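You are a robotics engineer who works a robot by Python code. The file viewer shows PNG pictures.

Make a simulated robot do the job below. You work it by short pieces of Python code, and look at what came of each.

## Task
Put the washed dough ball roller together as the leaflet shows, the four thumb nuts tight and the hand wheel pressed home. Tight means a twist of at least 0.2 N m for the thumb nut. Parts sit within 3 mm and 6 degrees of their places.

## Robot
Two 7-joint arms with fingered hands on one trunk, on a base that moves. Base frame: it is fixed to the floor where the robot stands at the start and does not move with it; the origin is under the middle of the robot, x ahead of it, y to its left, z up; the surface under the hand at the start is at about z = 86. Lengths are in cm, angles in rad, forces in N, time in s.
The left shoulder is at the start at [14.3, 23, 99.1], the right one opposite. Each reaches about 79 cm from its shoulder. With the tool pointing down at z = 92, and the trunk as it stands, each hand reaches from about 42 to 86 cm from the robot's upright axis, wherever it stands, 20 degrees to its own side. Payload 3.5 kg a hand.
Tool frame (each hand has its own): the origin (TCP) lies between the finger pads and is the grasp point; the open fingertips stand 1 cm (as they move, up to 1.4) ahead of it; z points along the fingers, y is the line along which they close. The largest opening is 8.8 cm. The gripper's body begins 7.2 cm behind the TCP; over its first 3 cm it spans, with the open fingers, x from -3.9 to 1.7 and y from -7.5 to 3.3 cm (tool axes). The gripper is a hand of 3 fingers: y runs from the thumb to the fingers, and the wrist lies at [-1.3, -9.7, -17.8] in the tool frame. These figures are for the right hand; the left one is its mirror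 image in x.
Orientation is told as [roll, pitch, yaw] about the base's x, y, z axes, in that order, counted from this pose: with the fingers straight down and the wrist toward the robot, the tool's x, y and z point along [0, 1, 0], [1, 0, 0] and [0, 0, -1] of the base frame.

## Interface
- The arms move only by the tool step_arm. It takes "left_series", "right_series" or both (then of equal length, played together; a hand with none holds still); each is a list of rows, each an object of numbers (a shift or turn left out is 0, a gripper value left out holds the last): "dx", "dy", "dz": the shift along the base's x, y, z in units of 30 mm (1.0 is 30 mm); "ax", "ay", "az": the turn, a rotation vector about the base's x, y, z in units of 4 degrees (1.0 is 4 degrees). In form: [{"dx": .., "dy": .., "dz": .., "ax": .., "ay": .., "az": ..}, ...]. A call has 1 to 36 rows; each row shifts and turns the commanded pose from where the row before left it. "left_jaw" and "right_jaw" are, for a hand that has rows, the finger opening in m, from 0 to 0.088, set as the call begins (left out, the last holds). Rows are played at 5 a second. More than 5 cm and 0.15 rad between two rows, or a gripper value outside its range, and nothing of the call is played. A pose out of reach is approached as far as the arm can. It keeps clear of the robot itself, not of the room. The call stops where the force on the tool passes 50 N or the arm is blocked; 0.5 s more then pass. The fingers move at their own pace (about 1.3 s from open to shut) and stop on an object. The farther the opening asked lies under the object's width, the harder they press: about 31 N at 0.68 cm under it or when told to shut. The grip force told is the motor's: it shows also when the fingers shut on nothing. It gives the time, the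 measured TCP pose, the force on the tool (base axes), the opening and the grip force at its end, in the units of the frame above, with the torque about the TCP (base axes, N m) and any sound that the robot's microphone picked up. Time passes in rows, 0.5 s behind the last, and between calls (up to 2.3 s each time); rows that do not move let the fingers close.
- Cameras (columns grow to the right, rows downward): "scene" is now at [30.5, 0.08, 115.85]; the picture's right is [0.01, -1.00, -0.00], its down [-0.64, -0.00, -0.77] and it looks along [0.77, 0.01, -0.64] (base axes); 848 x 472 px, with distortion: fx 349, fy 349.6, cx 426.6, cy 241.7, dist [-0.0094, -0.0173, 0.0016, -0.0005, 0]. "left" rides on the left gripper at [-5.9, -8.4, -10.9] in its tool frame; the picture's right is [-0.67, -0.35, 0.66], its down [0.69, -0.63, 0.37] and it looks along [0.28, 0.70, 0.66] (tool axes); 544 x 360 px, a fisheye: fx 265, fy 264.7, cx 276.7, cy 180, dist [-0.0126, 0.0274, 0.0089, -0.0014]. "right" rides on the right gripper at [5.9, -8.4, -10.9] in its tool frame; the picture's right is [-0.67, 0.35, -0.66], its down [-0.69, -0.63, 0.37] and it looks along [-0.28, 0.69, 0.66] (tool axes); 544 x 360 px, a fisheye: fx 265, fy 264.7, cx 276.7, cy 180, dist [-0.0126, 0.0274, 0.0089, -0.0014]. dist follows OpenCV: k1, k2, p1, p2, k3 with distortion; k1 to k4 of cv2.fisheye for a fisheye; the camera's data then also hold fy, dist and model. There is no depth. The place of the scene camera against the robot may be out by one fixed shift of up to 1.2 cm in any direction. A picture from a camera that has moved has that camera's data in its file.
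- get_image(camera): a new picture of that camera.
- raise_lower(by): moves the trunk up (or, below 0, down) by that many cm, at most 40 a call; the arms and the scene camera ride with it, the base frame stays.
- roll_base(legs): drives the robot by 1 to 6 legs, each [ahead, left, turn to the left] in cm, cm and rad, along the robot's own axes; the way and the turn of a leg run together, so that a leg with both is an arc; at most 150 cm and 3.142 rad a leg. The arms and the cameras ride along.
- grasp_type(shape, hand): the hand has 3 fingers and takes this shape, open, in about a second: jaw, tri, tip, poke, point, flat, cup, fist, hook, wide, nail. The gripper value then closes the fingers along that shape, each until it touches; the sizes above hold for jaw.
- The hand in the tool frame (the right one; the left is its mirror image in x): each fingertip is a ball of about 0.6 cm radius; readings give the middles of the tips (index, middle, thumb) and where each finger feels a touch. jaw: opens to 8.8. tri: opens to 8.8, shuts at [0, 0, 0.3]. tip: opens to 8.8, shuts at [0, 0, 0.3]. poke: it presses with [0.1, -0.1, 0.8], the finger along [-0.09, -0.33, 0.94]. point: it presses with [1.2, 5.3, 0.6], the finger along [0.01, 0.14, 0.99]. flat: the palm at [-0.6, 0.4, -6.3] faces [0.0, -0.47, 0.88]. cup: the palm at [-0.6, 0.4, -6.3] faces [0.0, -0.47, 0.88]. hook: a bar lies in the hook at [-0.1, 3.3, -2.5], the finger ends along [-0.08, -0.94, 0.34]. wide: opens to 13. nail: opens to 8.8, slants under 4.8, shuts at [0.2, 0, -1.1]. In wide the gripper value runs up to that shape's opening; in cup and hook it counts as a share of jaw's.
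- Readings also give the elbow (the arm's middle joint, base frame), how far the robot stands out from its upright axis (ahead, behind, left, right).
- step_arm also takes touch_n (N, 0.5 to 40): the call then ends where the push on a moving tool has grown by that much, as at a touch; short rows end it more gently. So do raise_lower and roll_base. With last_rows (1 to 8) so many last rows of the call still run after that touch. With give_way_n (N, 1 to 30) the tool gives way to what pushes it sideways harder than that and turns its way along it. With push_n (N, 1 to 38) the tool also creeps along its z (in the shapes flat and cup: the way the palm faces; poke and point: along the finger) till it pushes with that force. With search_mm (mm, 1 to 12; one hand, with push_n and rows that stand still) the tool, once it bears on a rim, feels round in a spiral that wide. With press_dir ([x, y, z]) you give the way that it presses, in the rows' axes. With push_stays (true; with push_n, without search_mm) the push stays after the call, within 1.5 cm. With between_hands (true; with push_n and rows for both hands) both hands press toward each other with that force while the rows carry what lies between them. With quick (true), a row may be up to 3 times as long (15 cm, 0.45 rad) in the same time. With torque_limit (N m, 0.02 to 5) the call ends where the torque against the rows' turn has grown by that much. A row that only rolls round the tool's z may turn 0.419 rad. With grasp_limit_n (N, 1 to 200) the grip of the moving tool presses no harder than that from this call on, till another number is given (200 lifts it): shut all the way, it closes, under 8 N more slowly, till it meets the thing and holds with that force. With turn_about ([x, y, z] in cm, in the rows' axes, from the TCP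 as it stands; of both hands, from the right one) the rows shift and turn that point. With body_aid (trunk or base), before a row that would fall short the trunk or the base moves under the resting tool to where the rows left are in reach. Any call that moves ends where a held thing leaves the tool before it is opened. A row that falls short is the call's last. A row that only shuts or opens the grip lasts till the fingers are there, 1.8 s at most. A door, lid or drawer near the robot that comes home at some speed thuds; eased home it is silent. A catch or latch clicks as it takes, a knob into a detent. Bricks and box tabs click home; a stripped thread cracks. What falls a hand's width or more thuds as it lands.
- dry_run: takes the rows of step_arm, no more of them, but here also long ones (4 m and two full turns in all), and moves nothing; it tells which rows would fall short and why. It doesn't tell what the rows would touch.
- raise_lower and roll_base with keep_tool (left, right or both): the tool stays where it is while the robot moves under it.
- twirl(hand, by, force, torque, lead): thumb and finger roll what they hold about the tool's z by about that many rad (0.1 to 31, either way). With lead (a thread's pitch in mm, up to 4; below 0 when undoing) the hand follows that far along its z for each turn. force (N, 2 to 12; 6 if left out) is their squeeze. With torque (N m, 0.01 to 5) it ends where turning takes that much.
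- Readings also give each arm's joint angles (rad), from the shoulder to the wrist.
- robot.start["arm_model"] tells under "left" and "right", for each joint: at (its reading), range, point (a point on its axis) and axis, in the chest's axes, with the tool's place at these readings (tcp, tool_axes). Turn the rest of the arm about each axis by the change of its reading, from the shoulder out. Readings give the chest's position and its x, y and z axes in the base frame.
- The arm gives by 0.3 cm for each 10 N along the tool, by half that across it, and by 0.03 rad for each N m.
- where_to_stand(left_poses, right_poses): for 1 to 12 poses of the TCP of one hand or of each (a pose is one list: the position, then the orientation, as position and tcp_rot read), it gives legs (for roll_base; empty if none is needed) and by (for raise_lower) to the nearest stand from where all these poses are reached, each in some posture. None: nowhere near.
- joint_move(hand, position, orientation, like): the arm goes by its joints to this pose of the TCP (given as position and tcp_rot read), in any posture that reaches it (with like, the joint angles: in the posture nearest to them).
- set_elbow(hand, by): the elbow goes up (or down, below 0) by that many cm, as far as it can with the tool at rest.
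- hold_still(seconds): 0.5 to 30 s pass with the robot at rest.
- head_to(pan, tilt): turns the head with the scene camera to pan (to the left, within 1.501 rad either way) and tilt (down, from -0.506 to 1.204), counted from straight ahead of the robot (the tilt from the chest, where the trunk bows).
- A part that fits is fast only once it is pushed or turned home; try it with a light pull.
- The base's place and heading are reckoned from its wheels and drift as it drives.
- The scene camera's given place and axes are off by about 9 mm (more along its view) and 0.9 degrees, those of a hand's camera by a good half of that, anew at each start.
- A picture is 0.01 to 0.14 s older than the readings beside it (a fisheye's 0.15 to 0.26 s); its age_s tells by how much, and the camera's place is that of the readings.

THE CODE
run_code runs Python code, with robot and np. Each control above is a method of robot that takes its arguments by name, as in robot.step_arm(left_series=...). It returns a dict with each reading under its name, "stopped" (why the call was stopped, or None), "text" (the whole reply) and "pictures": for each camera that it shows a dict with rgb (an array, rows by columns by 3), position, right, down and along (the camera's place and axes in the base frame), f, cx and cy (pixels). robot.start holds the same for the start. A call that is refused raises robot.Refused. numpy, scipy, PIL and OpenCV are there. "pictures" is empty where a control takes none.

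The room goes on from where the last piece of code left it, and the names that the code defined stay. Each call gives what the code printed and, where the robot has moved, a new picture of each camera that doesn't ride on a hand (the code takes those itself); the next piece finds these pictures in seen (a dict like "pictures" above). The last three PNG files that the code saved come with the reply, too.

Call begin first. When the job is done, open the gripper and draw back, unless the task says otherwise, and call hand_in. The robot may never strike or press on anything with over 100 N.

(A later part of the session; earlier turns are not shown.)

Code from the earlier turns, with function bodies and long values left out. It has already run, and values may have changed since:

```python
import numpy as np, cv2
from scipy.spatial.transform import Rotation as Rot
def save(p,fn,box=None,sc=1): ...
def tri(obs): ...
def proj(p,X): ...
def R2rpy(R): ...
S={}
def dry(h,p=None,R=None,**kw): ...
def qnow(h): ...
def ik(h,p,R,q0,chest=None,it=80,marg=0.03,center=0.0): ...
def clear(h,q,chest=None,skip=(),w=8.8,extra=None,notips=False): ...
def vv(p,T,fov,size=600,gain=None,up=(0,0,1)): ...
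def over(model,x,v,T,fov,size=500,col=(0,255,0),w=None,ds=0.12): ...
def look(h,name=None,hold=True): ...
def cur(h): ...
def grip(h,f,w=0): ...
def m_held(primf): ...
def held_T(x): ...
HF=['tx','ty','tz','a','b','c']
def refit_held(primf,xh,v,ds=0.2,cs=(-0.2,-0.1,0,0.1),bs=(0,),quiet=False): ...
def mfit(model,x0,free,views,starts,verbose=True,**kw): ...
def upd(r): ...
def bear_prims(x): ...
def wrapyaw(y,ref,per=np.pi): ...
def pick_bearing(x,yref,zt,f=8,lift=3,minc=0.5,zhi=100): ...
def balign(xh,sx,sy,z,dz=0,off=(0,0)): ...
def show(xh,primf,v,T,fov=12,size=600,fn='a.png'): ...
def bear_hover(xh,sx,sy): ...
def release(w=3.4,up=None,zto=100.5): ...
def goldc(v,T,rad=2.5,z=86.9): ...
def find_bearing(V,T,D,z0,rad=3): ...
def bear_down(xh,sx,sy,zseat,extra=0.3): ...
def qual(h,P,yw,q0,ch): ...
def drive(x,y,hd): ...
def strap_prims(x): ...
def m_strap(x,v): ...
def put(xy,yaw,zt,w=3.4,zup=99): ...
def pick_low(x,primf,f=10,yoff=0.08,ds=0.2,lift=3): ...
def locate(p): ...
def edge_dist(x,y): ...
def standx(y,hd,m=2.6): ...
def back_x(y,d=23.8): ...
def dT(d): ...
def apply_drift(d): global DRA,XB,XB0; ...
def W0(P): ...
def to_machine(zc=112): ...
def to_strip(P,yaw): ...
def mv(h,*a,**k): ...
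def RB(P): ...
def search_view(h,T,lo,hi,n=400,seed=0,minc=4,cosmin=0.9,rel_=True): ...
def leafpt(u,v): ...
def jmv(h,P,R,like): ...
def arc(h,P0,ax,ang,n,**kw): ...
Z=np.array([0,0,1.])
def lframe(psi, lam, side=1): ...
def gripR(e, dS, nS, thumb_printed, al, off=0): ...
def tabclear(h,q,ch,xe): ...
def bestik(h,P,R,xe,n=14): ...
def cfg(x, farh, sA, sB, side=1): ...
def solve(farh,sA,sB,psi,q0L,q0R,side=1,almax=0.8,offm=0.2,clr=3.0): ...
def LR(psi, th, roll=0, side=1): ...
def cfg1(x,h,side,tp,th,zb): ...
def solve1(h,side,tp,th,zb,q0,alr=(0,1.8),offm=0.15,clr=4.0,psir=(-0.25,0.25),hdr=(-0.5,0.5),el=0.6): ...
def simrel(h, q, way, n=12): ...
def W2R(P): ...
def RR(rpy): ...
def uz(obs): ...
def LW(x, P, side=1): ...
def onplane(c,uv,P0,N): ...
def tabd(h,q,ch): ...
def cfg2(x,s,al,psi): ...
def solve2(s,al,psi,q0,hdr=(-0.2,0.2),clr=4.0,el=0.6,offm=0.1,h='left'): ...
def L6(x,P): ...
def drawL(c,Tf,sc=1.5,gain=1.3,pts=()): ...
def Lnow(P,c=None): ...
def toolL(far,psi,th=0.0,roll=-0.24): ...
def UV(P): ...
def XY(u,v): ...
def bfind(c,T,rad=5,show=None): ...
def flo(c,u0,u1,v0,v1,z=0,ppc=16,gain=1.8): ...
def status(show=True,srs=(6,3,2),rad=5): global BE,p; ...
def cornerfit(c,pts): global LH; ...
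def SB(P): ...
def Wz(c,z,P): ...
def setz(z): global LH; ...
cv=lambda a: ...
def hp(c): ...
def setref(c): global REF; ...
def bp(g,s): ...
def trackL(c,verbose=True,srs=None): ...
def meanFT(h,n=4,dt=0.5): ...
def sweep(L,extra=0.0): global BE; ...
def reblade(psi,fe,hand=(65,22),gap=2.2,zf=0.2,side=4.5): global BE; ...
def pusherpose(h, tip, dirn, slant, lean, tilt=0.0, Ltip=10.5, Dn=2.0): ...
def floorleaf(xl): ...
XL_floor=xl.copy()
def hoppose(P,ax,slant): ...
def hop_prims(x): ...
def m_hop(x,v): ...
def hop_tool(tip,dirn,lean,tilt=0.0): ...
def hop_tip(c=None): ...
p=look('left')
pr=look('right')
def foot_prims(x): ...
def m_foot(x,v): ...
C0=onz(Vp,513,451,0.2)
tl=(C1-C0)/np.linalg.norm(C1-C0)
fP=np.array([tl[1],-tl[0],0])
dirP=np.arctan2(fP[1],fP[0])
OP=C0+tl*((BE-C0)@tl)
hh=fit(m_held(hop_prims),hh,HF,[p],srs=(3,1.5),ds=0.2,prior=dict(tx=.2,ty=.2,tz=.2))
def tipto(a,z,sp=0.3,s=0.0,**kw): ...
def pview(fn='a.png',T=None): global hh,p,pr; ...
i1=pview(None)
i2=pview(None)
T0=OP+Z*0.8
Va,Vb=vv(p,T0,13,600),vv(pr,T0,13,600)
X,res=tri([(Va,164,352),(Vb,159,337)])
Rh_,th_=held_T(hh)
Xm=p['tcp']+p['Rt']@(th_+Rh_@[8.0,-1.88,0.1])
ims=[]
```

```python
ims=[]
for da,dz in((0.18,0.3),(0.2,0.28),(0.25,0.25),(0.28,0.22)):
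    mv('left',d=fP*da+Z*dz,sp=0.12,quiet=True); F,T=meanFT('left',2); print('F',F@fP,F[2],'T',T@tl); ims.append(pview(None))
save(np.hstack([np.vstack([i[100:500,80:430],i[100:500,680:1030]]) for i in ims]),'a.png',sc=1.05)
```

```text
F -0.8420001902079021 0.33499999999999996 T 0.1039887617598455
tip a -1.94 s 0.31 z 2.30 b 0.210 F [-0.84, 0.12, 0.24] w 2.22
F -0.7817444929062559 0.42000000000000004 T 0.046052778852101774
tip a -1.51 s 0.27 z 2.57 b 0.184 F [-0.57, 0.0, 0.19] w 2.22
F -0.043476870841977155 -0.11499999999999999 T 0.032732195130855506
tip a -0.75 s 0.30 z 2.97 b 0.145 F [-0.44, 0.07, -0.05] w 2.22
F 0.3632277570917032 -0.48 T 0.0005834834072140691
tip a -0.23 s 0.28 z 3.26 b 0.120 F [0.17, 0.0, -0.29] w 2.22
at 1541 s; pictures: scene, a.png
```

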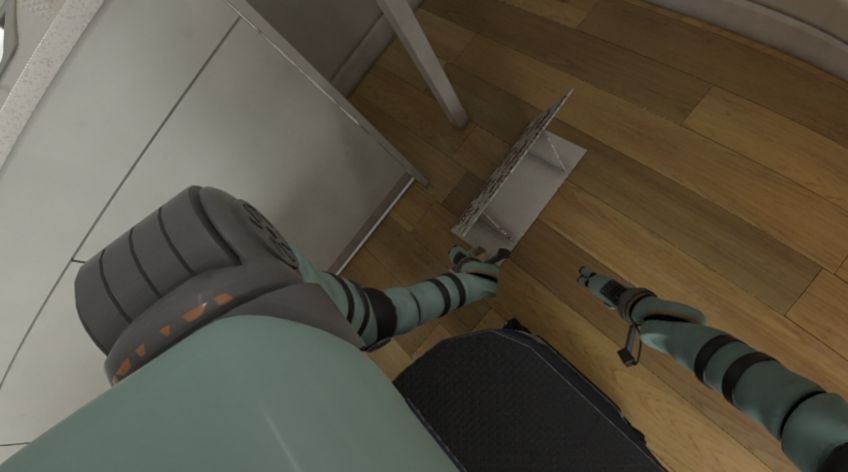

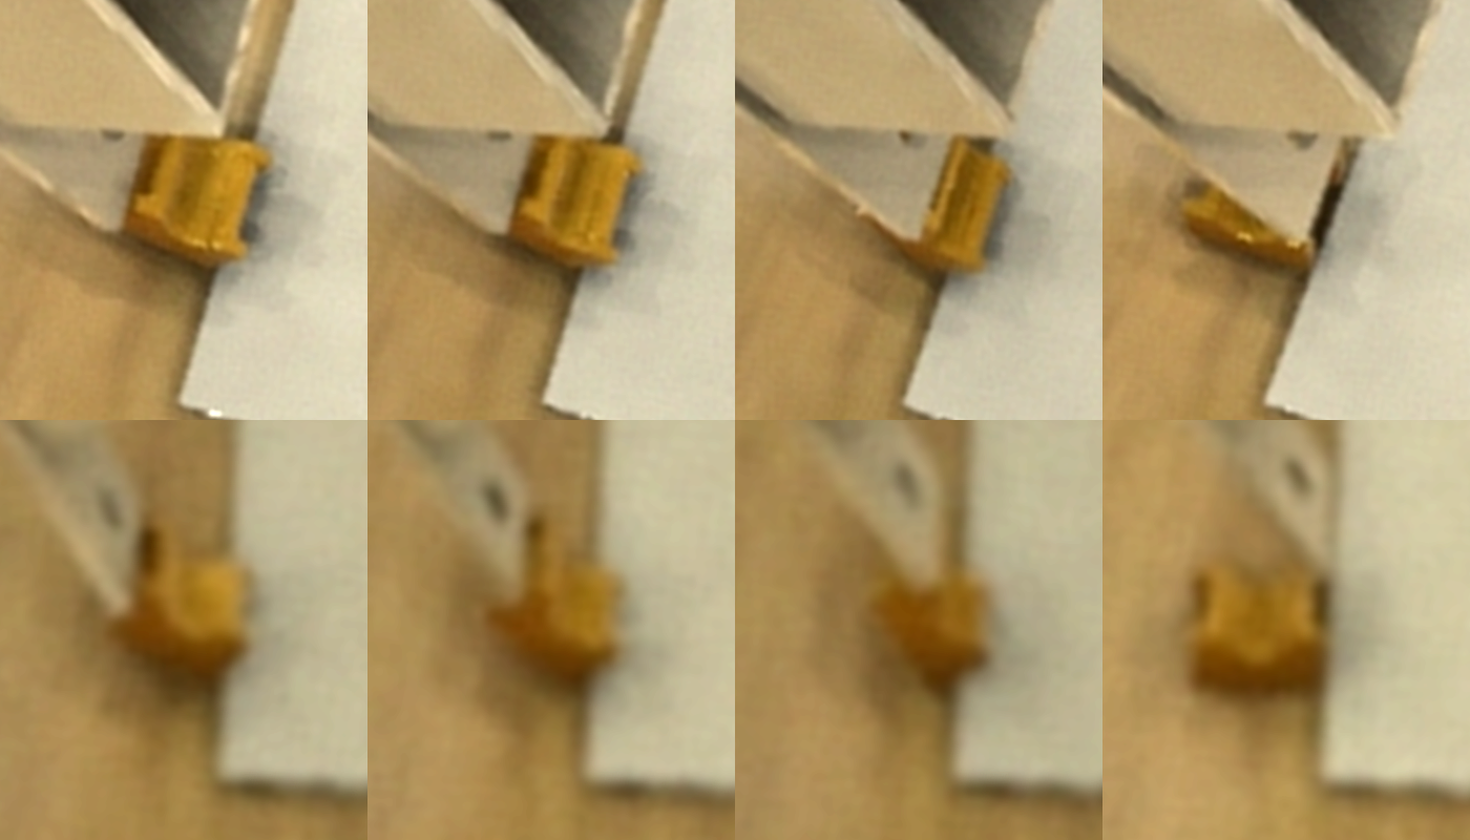

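```python
Pend=cur('left')[0].copy(); Pstart=Pend-fP*1.45-Z*1.89
mv('left',Pstart-fP*1.8+Z*1.89,sp=0.5,quiet=True); mv('left',Pstart-fP*1.8,sp=0.4,quiet=True); pview(None)
mv('left',Pstart+fP*0.05,sp=0.15,quiet=True); F,T=meanFT('left',2); print('F',F@fP,F[2])
ims=[]
for i,(da,dz) in enumerate(((0.18,0.28),(0.18,0.28),(0.18,0.28),(0.18,0.3),(0.2,0.22),(0.25,0.03),(0.25,0.0))):
    mv('left',d=fP*da+Z*dz,sp=0.12,quiet=True)
    if i>=3: F,T=meanFT('left',1); print('F',F@fP,F[2],'T',T@tl); ims.append(pview(None))
save(np.hstack([np.vstack([i[100:500,80:430],i[100:500,680:1030]]) for i in ims]),'a.png',sc=1.05)
```

```text
tip a -3.40 s 0.22 z 1.37 b 0.105 F [0.27, -0.16, -0.16] w 2.18
F -1.631031116086857 4.96
F 0.0034440235034687776 -0.12 T -0.02143247448242763
tip a -0.76 s 0.16 z 2.47 b 0.110 F [0.19, 0.07, -0.71] w 2.21
F -0.21483713205672073 -0.34 T 0.01622378152236271
tip a -0.61 s 0.28 z 2.67 b 0.120 F [0.46, -0.11, -1.01] w 2.21
F 0.07297857838072438 -0.09 T -0.001736230986688303
tip a -0.49 s 0.25 z 2.67 b 0.122 F [0.24, 0.35, -0.35] w 2.21
F 0.16915430070047252 -0.65 T 0.02143247448242763
tip a -0.29 s 0.31 z 2.64 b 0.123 F [-0.26, -0.41, -0.53] w 2.21
at 1558 s; pictures: scene, a.png
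```

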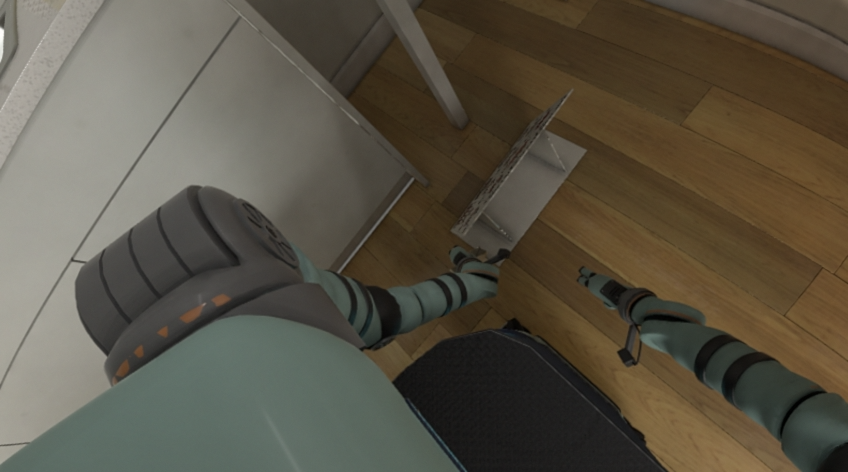

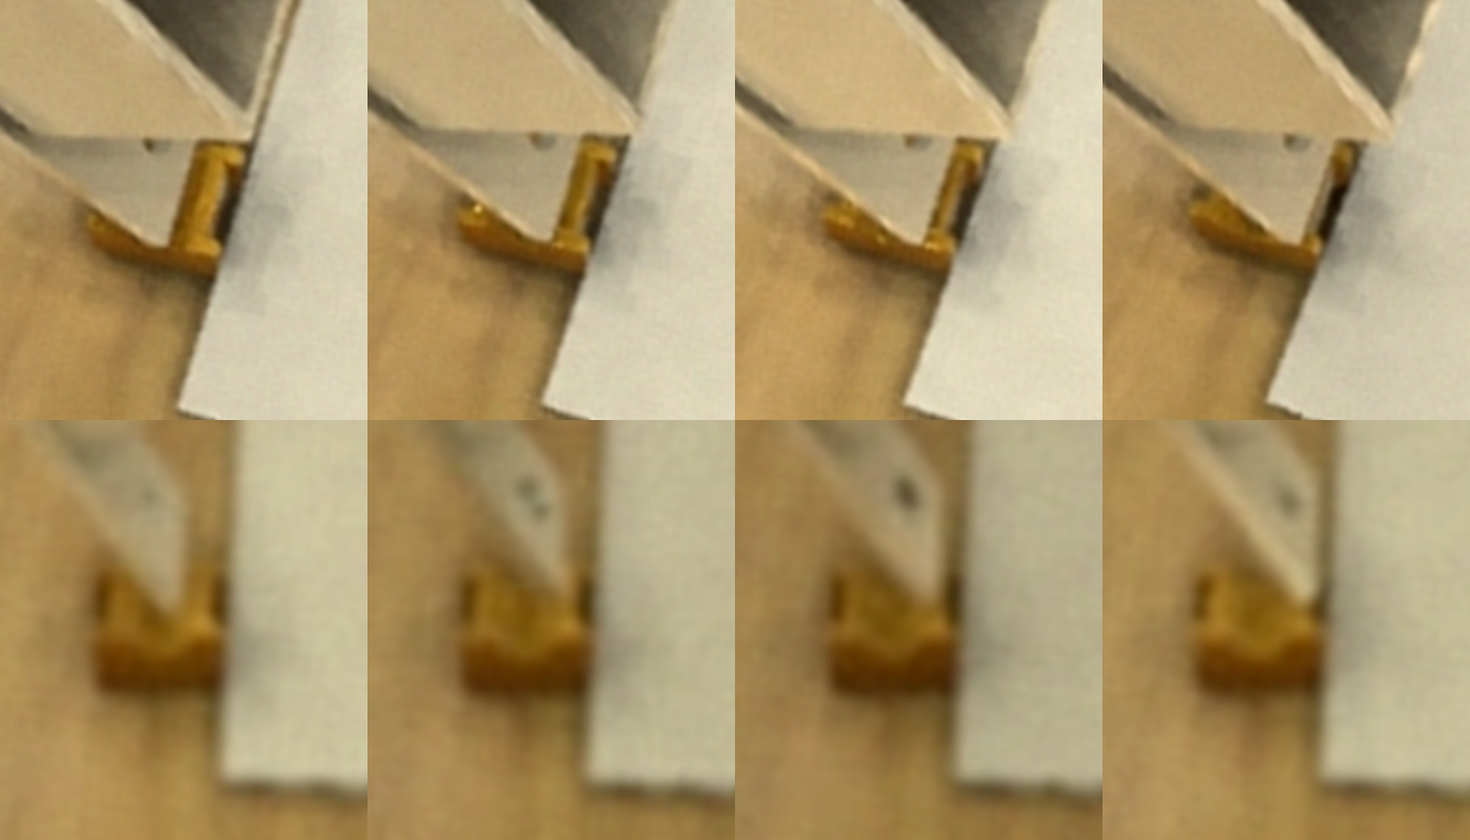

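```python
P0s=Pstart-fP*1.8-Z*0.42
mv('left',[*P0s[:2],cur('left')[0][2]],sp=0.5,quiet=True); mv('left',P0s,sp=0.4,quiet=True); pview(None)
mv('left',d=fP*1.45,sp=0.15,quiet=True); F,T=meanFT('left',2); print('F',F@fP,F[2]); ims=[pview(None)]
for i,(da,dz) in enumerate(((0.2,0.28),(0.2,0.28),(0.2,0.28),(0.2,0.28))):
    mv('left',d=fP*da+Z*dz,sp=0.12,quiet=True)
    if i>=1: F,T=meanFT('left',1); print('F',F@fP,F[2],'T',T@tl); ims.append(pview(None))
def strip(ims): save(np.hstack([np.vstack([i[100:500,80:430],i[100:500,680:1030]]) for i in ims]),'a.png',sc=1.05)
strip(ims)
```

```text
tip a -3.57 s 0.11 z 0.93 b 0.122 F [0.12, -0.04, -0.63] w 2.15
F -0.621257127904271 -0.375
tip a -2.34 s 0.20 z 0.77 b 0.135 F [-0.5, -0.27, -0.12] w 2.18
F -0.5960675593623367 -0.63 T 0.0492406087393483
tip a -2.26 s 0.10 z 1.26 b 0.162 F [-0.93, 0.14, -0.59] w 2.19
F -0.7154973025609243 -0.67 T 0.0457681467659717
tip a -2.37 s 0.18 z 1.29 b 0.186 F [-1.07, -0.12, -0.13] w 2.19
F -0.6447673423993328 -0.37 T 0.07761800716852914
tip a -2.25 s 0.09 z 1.64 b 0.201 F [-0.79, -0.41, -0.44] w 2.19
at 1573 s; pictures: scene, a.png
```

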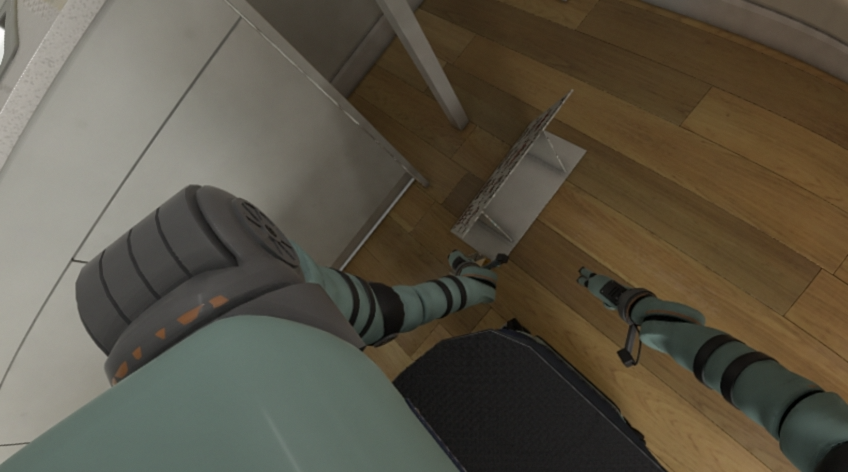

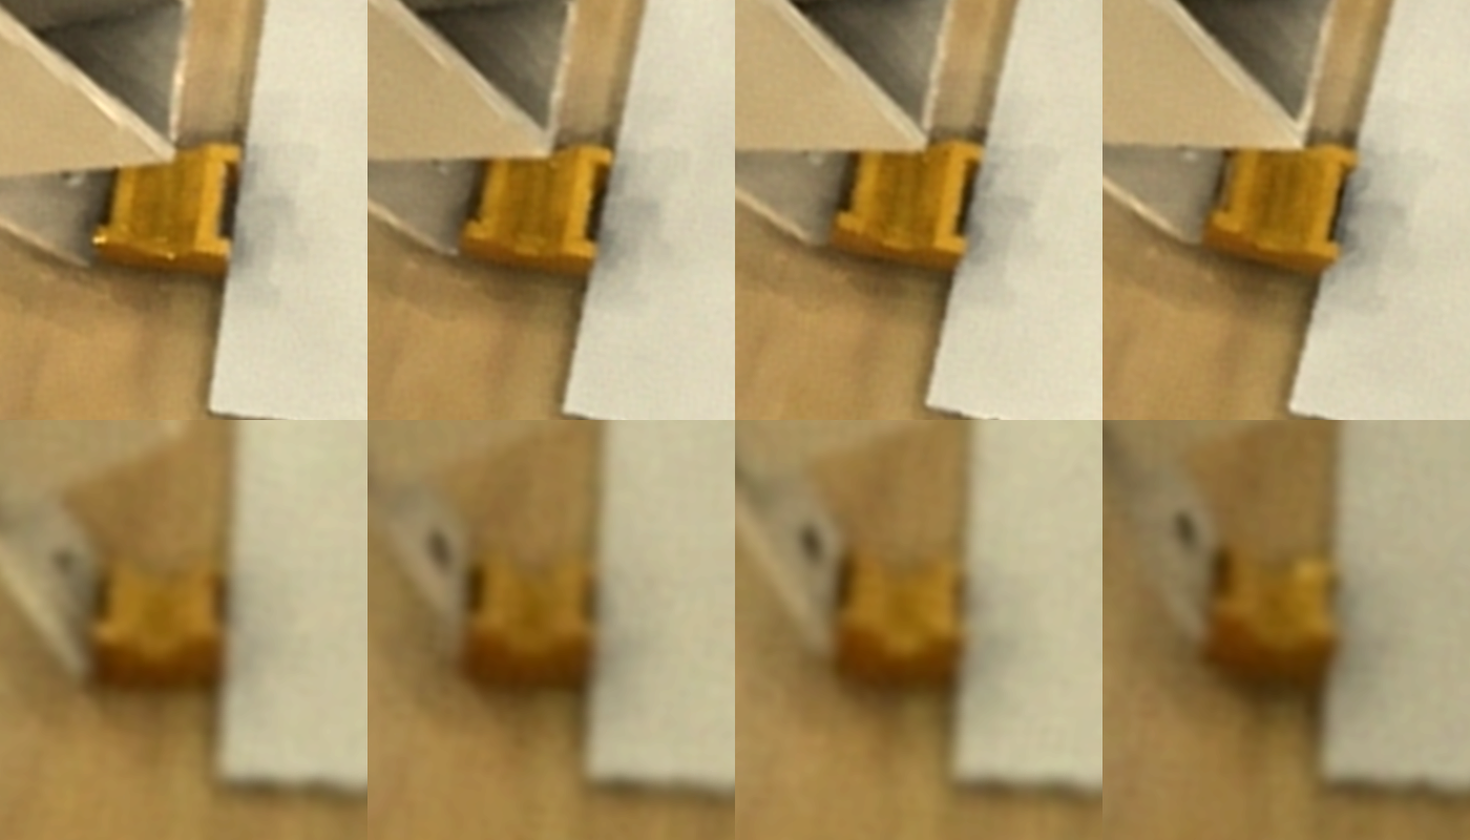

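```python
ims=[]
for i,(da,dz) in enumerate(((0.18,0.3),(0.18,0.28),(0.18,0.22),(0.22,0.06),(0.25,0.0))):
    mv('left',d=fP*da+Z*dz,sp=0.12,quiet=True)
    if i>=1: F,T=meanFT('left',1); print('F',F@fP,F[2],'T',T@tl); ims.append(pview(None))
strip(ims)
```

```text
F -0.27577584741025835 -0.02 T 0.056185532686101526
tip a -1.72 s 0.29 z 2.29 b 0.205 F [-0.29, 0.05, 0.01] w 2.19
F -0.5689140046873997 -0.13 T 0.02143247448242763
tip a -1.50 s 0.19 z 2.47 b 0.190 F [-0.47, 0.16, 0.02] w 2.15
F -0.25667730655668697 0.58 T 0.0509768397260366
tip a -1.39 s 0.12 z 2.57 b 0.204 F [-0.69, 0.27, 0.44] w 2.15
F -0.6377939799826716 0.79 T 0.07067308322177593
tip a -1.23 s 0.08 z 2.63 b 0.219 F [-0.7, -0.09, 0.78] w 2.2
at 1581 s; pictures: scene, a.png
```

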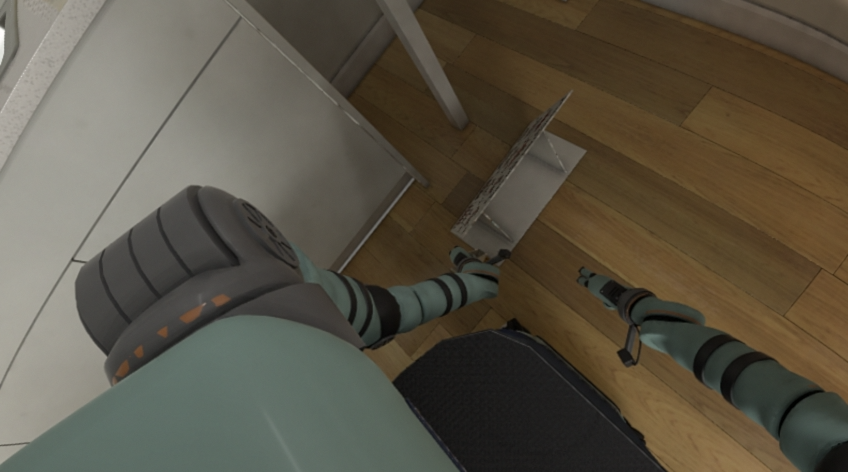

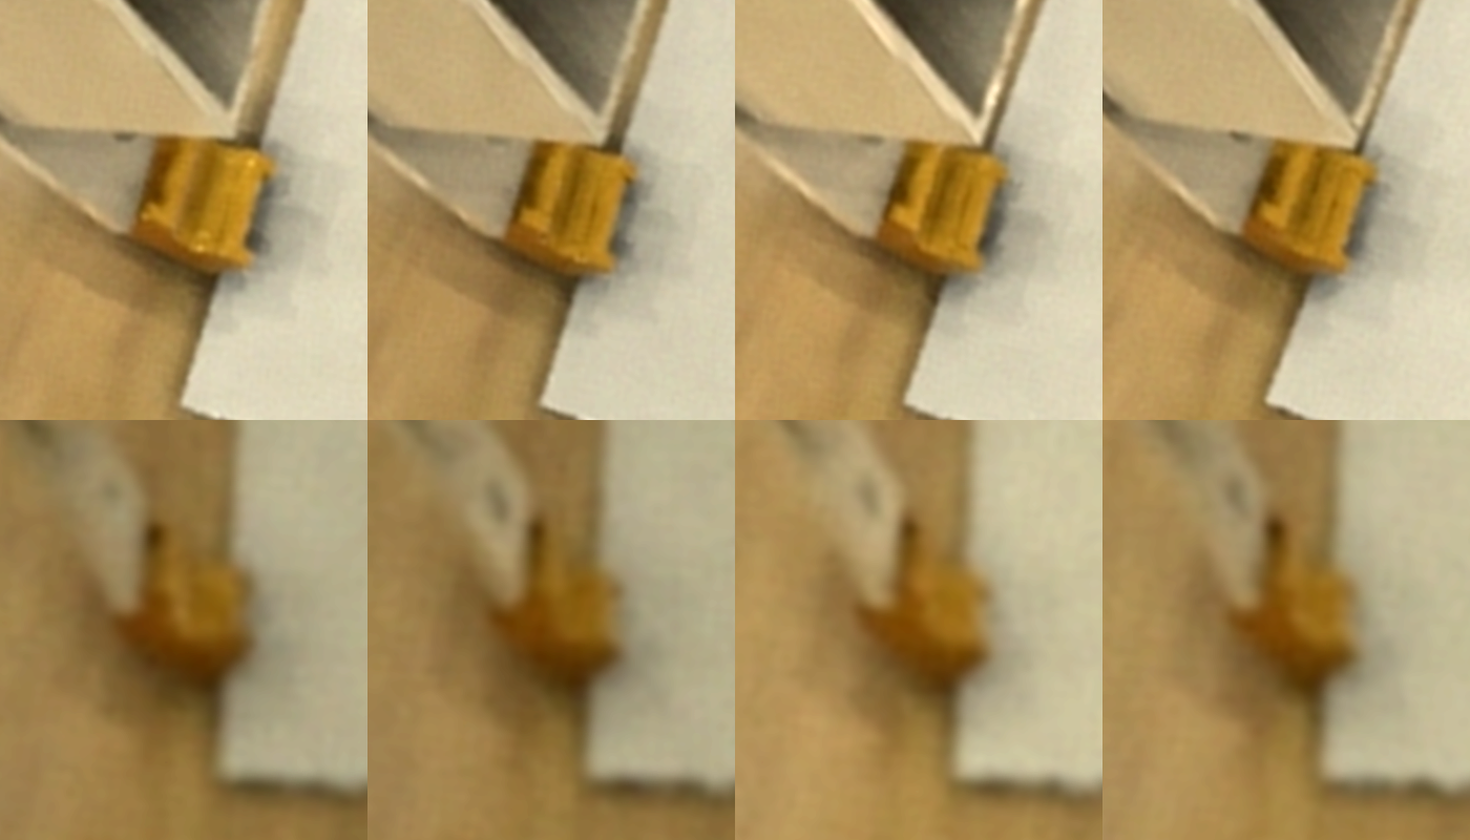

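```python
ims=[]
for i,(da,dz) in enumerate(((0.15,0.1),(0.2,0.06),(0.2,0.04),(0.2,0.0))):
    mv('left',d=fP*da+Z*dz,sp=0.12,quiet=True)
    F,T=meanFT('left',1); print('F',F@fP,F[2],'T',T@tl); ims.append(pview(None))
strip(ims)
```

```text
F -0.9835883310327223 1.07 T 0.011584352734557971
tip a -1.33 s 0.25 z 2.57 b 0.239 F [-0.85, 0.13, 0.63] w 2.23
F -0.6088188789113228 0.9 T 0.024904936455804223
tip a -1.07 s 0.17 z 2.60 b 0.230 F [-0.39, 0.03, 1.21] w 2.23
F -0.5405366062582188 1.15 T 0.0457681467659717
tip a -1.06 s 0.05 z 2.46 b 0.236 F [-0.61, 0.29, 1.37] w 2.16
F -1.1481032029453901 2.06 T 0.06256119246059456
tip a -0.69 s 0.08 z 2.74 b 0.232 F [-0.86, -0.01, 2.29] w 2.19
at 1588 s; pictures: scene, a.png
```

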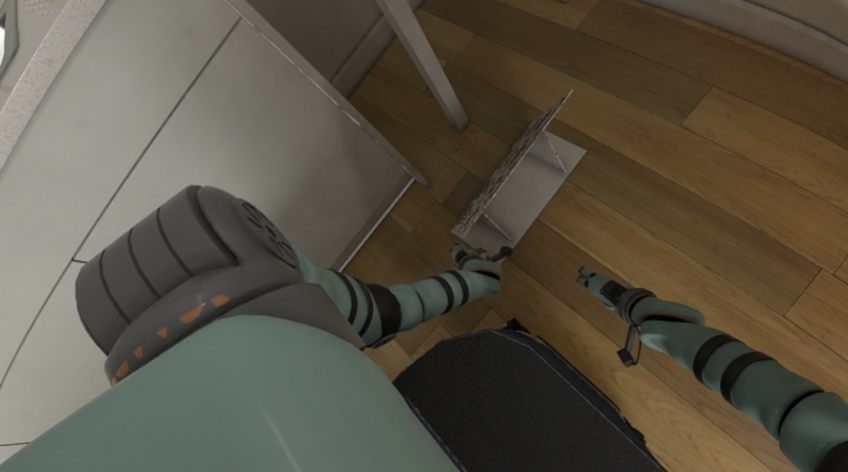

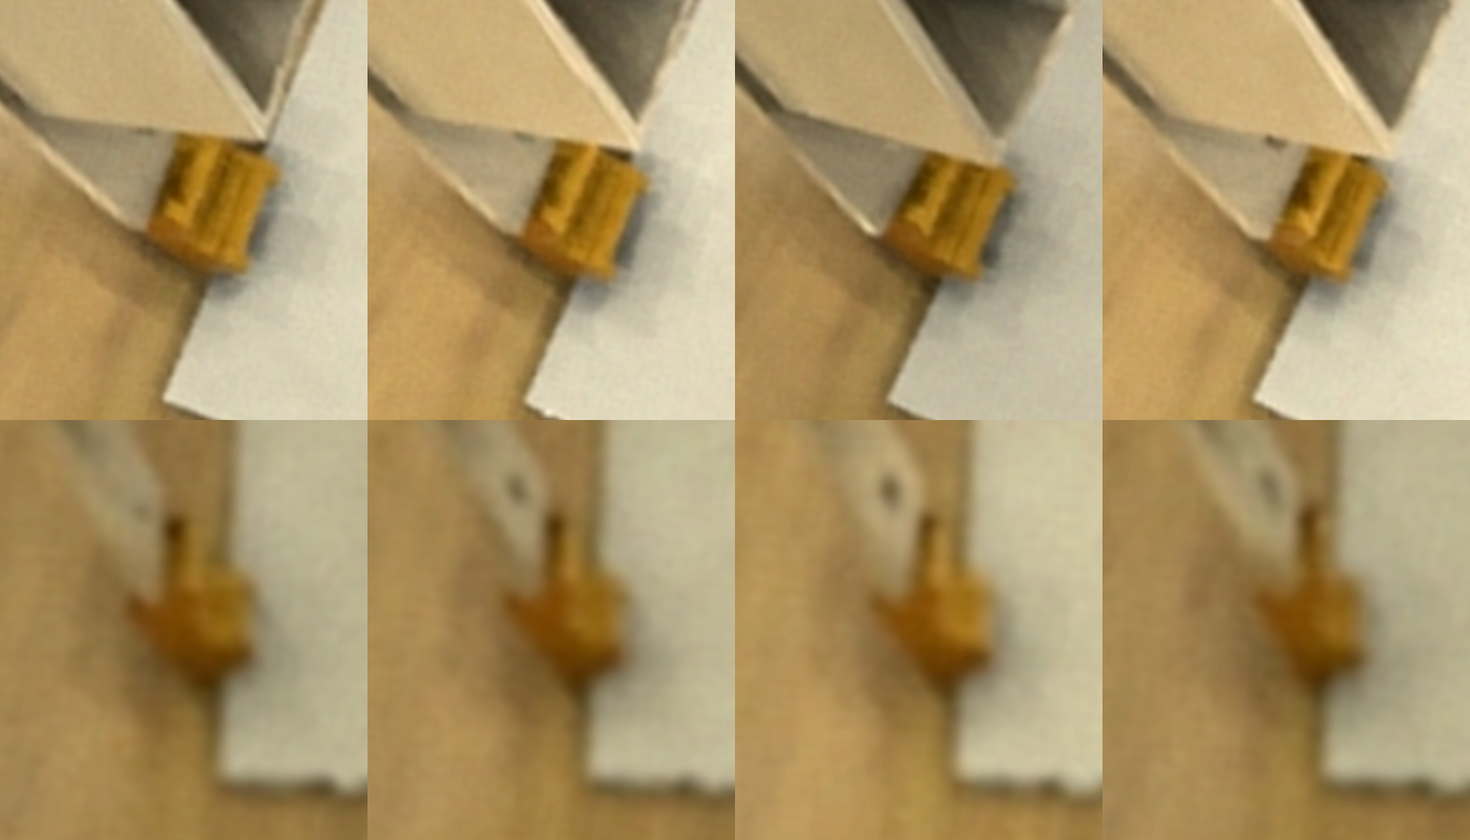

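```python
print(clear('left',qnow('left'),w=2.3), S['left_tcp_rot'],qnow('left'))
ims=[]
for i,(da,dz) in enumerate(((0.2,0.04),(0.2,0.02),(0.2,0.0))):
    mv('left',d=fP*da+Z*dz,sp=0.12,quiet=True)
    F,T=meanFT('left',1); print('F',F@fP,F[2],'T',T@tl); ims.append(pview(None))
strip(ims); save(pr,'b.png',sc=1.5)
```

```text
(1.2, 'fsheet', 'hand') [-0.055, -0.04, 1.785] [ 0.3   0.15 -0.16  0.85 -0.43 -1.13  2.81]
F -1.1191565403439492 3.74 T 0.11237106537220304
tip a -0.74 s 0.12 z 2.81 b 0.251 F [-1.24, -0.37, 3.15] w 2.2
F -1.0490527212944332 2.79 T 0.06776988542065948
tip a -0.67 s 0.04 z 2.75 b 0.268 F [-0.9, 0.22, 2.34] w 2.22
F -0.8902873680441827 1.85 T 0.08109046914190574
tip a -0.52 s 0.10 z 3.00 b 0.282 F [-0.58, -0.4, 1.05] w 2.22
at 1593 s; pictures: scene, a.png, b.png
```

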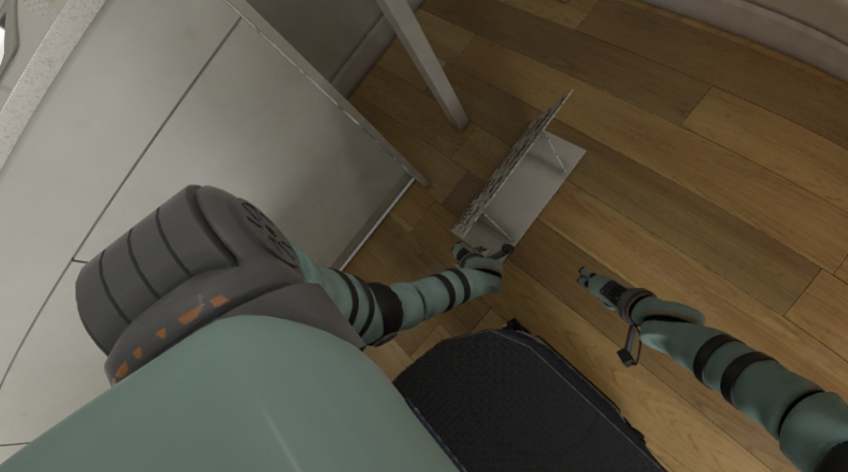

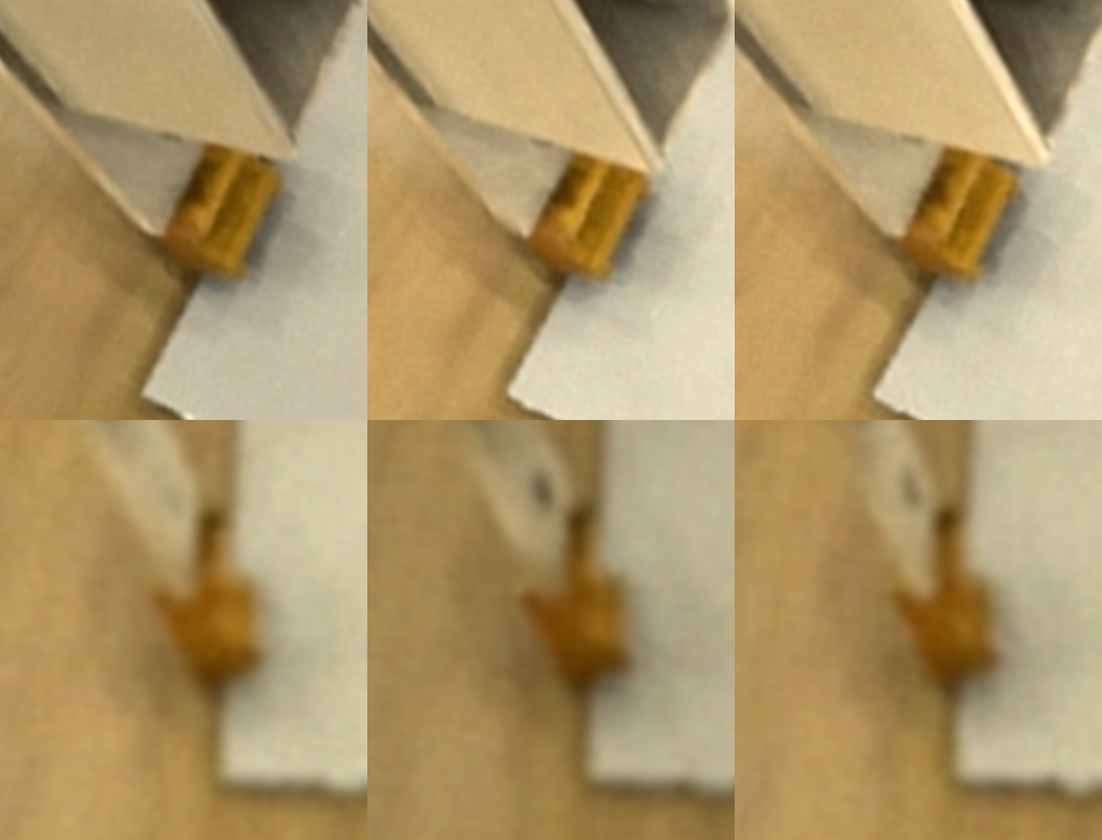

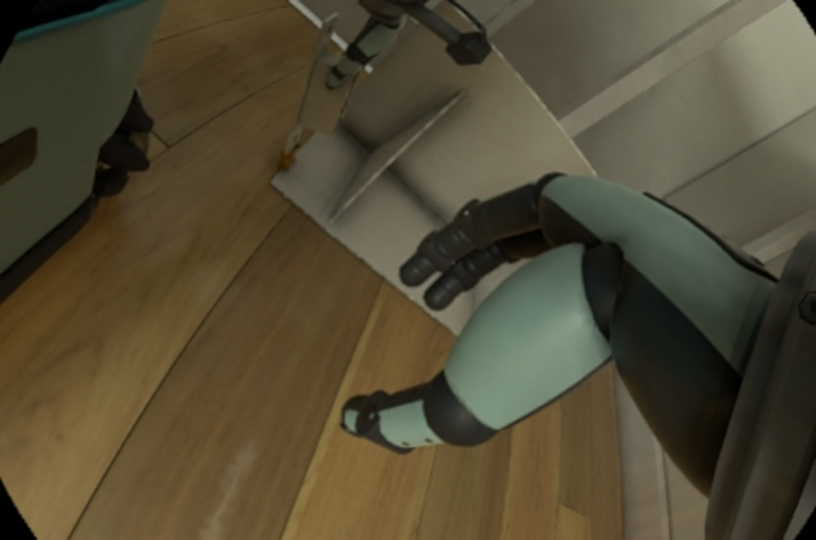

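```python
def leanmore(ang,d):
    Pt,Rt=cur('left'); t=hop_tip(); Q=Rot.from_rotvec(-tl*ang).as_matrix(); P=t+Q@(Pt-t)+d; R=Q@Rt
    tx=dry('left',P,R); assert tx.startswith('every'),tx
    mv('left',P,R,sp=0.15,asp=0.01,quiet=True)
ims=[]
for i,(an,da,dz) in enumerate(((0.03,0.2,0.0),(0.03,0.2,0.0),(0.0,0.25,-0.03),(0,0.25,-0.03))):
    leanmore(an,fP*da+Z*dz)
    F,T=meanFT('left',1); print('F',F@fP,F[2],'T',T@tl,clear('left',qnow('left'),w=2.3)); ims.append(pview(None))
strip(ims); print(qnow('left'))
```

```text
F -0.9866052827134701 3.89 T 0.0822574359563339 (0.9, 'fsheet', 'hand')
tip a -0.65 s 0.10 z 2.83 b 0.303 F [-1.07, -0.26, 3.2] w 2.19
F -1.8624619771617938 4.0 T 0.09557801967758014 (1.1, 'fsheet', 'hand')
tip a -0.82 s 0.07 z 2.70 b 0.333 F [-1.48, 0.12, 4.08] w 2.2
F -1.355511462292821 3.01 T 0.11701049416000778 (1.0, 'fsheet', 'hand')
tip a -0.99 s 0.05 z 2.53 b 0.372 F [-1.46, -0.44, 3.28] w 2.21
F -1.40702912772121 2.99 T 0.13553977084131896 (0.7, 'fsheet', 'hand')
tip a -1.01 s 0.05 z 2.43 b 0.400 F [-1.16, -0.83, 3.47] w 2.25
[ 0.3   0.15 -0.17  0.83 -0.48 -1.09  2.88]
at 1600 s; pictures: scene, a.png
```

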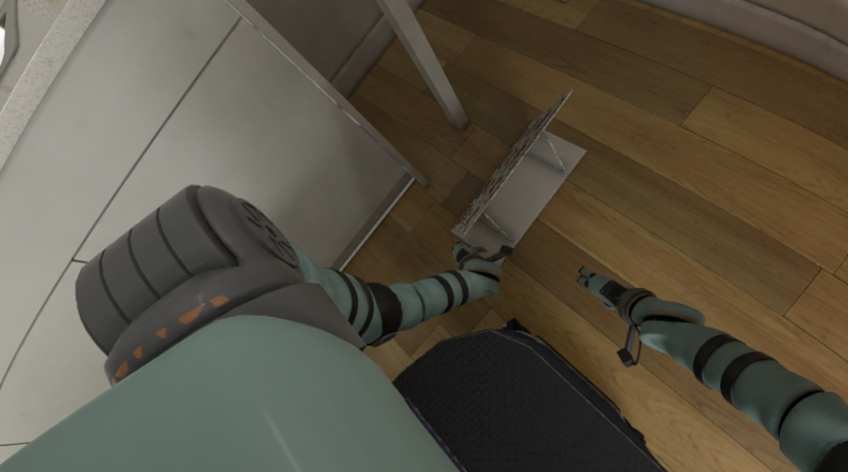

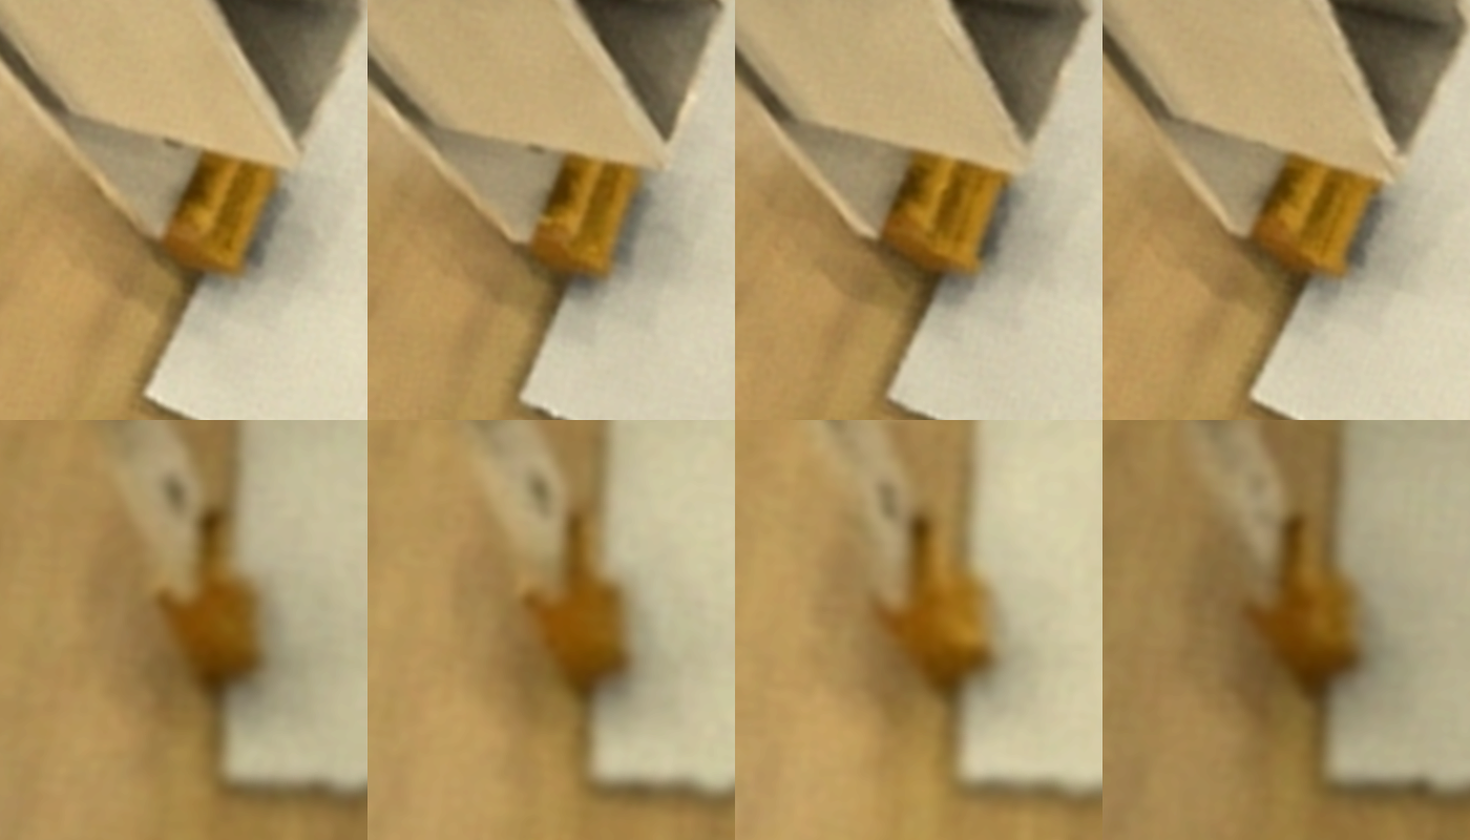

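```python
print({k:round(hh[k],2) for k in HF},S['left_fingertips'])
ims=[]
for i in range(8):
    F,T=meanFT('left',2,0.5)
    d=Z*0.09 if F[2]>0.9 else fP*0.13+Z*(0.02 if F[2]>0.2 else -0.02)
    print('F %.2f %.2f'%(F@fP,F[2]),'->',d@fP,d[2])
    mv('left',d=d,sp=0.15,quiet=True)
    if i%2: ims.append(pview(None))
strip(ims); print(clear('left',qnow('left'),w=2.3))
```

```text
{'tx': 2.19, 'ty': -0.02, 'tz': 3.48, 'a': 0.02, 'b': 0.4, 'c': 0.03} [[-0.79, 1.64, 0.24], [0.72, 1.7, 0.29], [-0.06, -1.89, 0.18]]
F -1.32 3.50 -> 0.0 0.09
F -1.29 2.81 -> 0.0 0.09
tip a -0.68 s 0.07 z 2.74 b 0.371 F [-1.33, -0.17, 1.88] w 2.25
F -1.15 1.97 -> 0.0 0.09
F -0.07 0.03 -> 0.13 -0.02
tip a -0.42 s -0.02 z 2.75 b 0.356 F [-0.37, 0.18, -0.41] w 2.23
F 0.19 -0.43 -> 0.13 -0.02
F 0.04 0.24 -> 0.13 0.02
tip a 0.01 s 0.16 z 2.59 b 0.343 F [-0.12, 0.29, -0.3] w 2.24
F -0.17 -0.27 -> 0.13 -0.02
F 0.03 -0.43 -> 0.13 -0.02
tip a 0.53 s 0.25 z 2.61 b 0.311 F [-0.1, -0.06, -0.17] w 2.23
(0.3, 'fsheet', 'hand')
at 1615 s; pictures: scene, a.png
```

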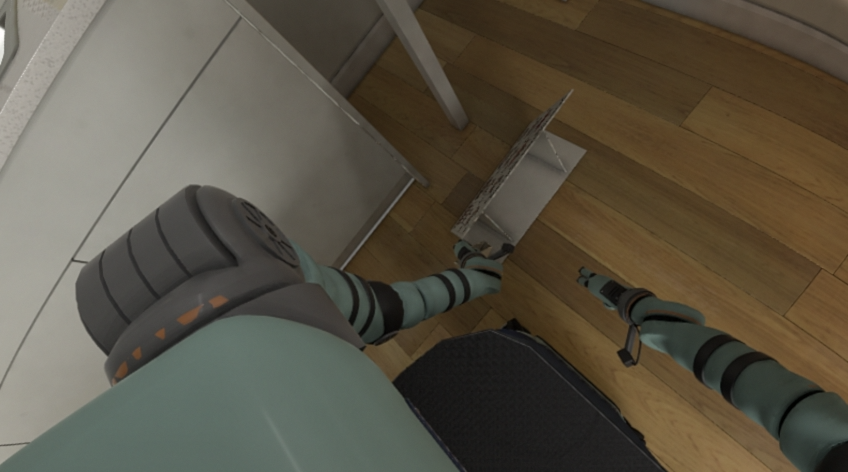

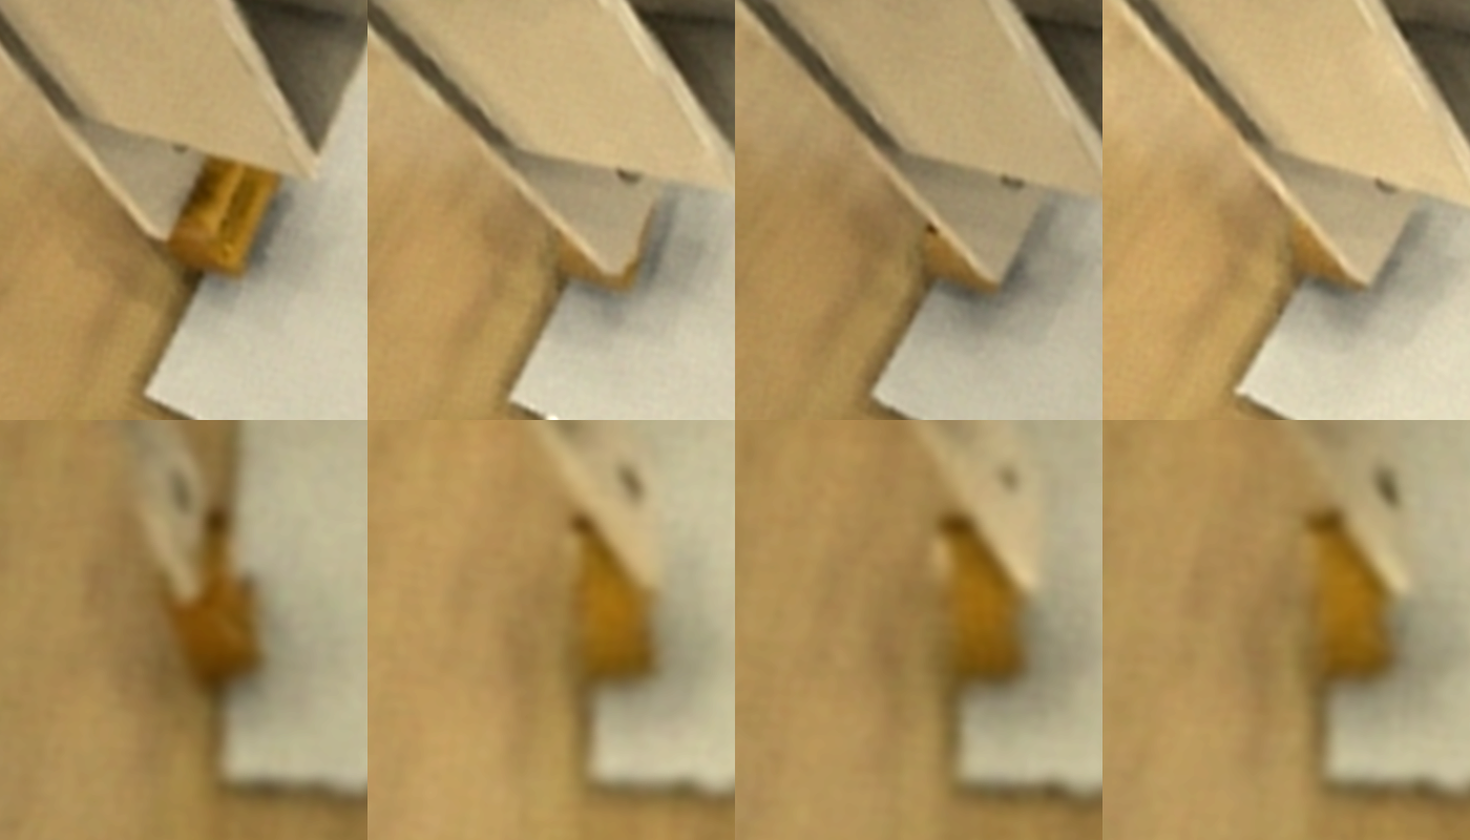

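```python
mv('left',d=Z*0.35,sp=0.12,quiet=True); mv('left',d=Z*0.7-tl*0.6,sp=0.15,quiet=True)
mv('left',d=-fP*3.5,sp=0.3,quiet=True); p=look('left')
hh=mfit(m_held(hop_prims),hh,HF,[p],[dict(b=b_,tx=3.5*b_) for b_ in(-0.06,-0.03,0,0.03)],srs=(5,3,1.5),ds=0.2,prior=dict(tx=.5,ty=.4,tz=.4))
im=pview(None); save(np.hstack([im,over(m_held(hop_prims),hh,p,p['tcp']+p['Rt']@[0,0,3],22,600)['rgb']]),'a.png',sc=0.85)
Cv=C0+tl*19.3; xl=np.array([Cv[0],Cv[1],dirP]); print(xl,XL_floor); floorleaf(xl)
for lean,tilt in((0.35,0.1),(0.45,0.1),(0.35,0.18),(0.3,0.14)):
    o=[]
    for a in(-1.2,1.5,4.2):
        P,R=hop_tool(OP+fP*a-tl*0.6+Z*0.8,dirP,lean,tilt); q,e=ik('left',P,R,qnow('left'),it=200); o.append((round(e,1),clear('left',q,w=2.3)[0],dry('left',P,R)[:5],q[[3,6]].round(2)))
    print(lean,tilt,R2rpy(R),o)
```

```text
{'tx': 1.584, 'ty': 0.003, 'tz': 3.783, 'a': 0.01, 'b': 0.213, 'c': 0.038} med 0.31 n 366 in 0.73
tip a -1.81 s -0.45 z 3.97 b 0.210 F [0.09, -0.33, -0.23] w 2.18
[ 5.42 78.3   0.17] [ 4.94 78.8   0.18]
0.35 0.1 [ 0.02 -0.11  1.78] [(np.float64(0.0), 2.5, 'every', array([0.37, 2.97])), (np.float64(0.3), 1.4, 'every', array([0.15, 2.97])), (np.float64(1.4), 0.3, 'left ', array([0.37, 2.78]))]
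0.45 0.1 [-0.08 -0.11  1.78] [(np.float64(0.1), 3.6, 'every', array([0.44, 2.97])), (np.float64(0.3), 1.9, 'every', array([0.37, 2.97])), (np.float64(0.6), 1.4, 'left ', array([0.29, 2.97]))]
0.35 0.18 [ 0.02 -0.19  1.78] [(np.float64(1.0), 3.0, 'left ', array([0.31, 2.97])), (np.float64(1.3), 2.0, 'left ', array([0.24, 2.97])), (np.float64(2.8), 0.9, 'left ', array([0.43, 2.79]))]
0.3 0.14 [ 0.07 -0.15  1.78] [(np.float64(1.7), 1.9, 'every', array([0.32, 2.89])), (np.float64(1.7), 0.6, 'left ', array([0.37, 2.81])), (np.float64(2.5), -0.1, 'left ', array([0.37, 2.84]))]
at 1621 s; pictures: scene, a.png
```

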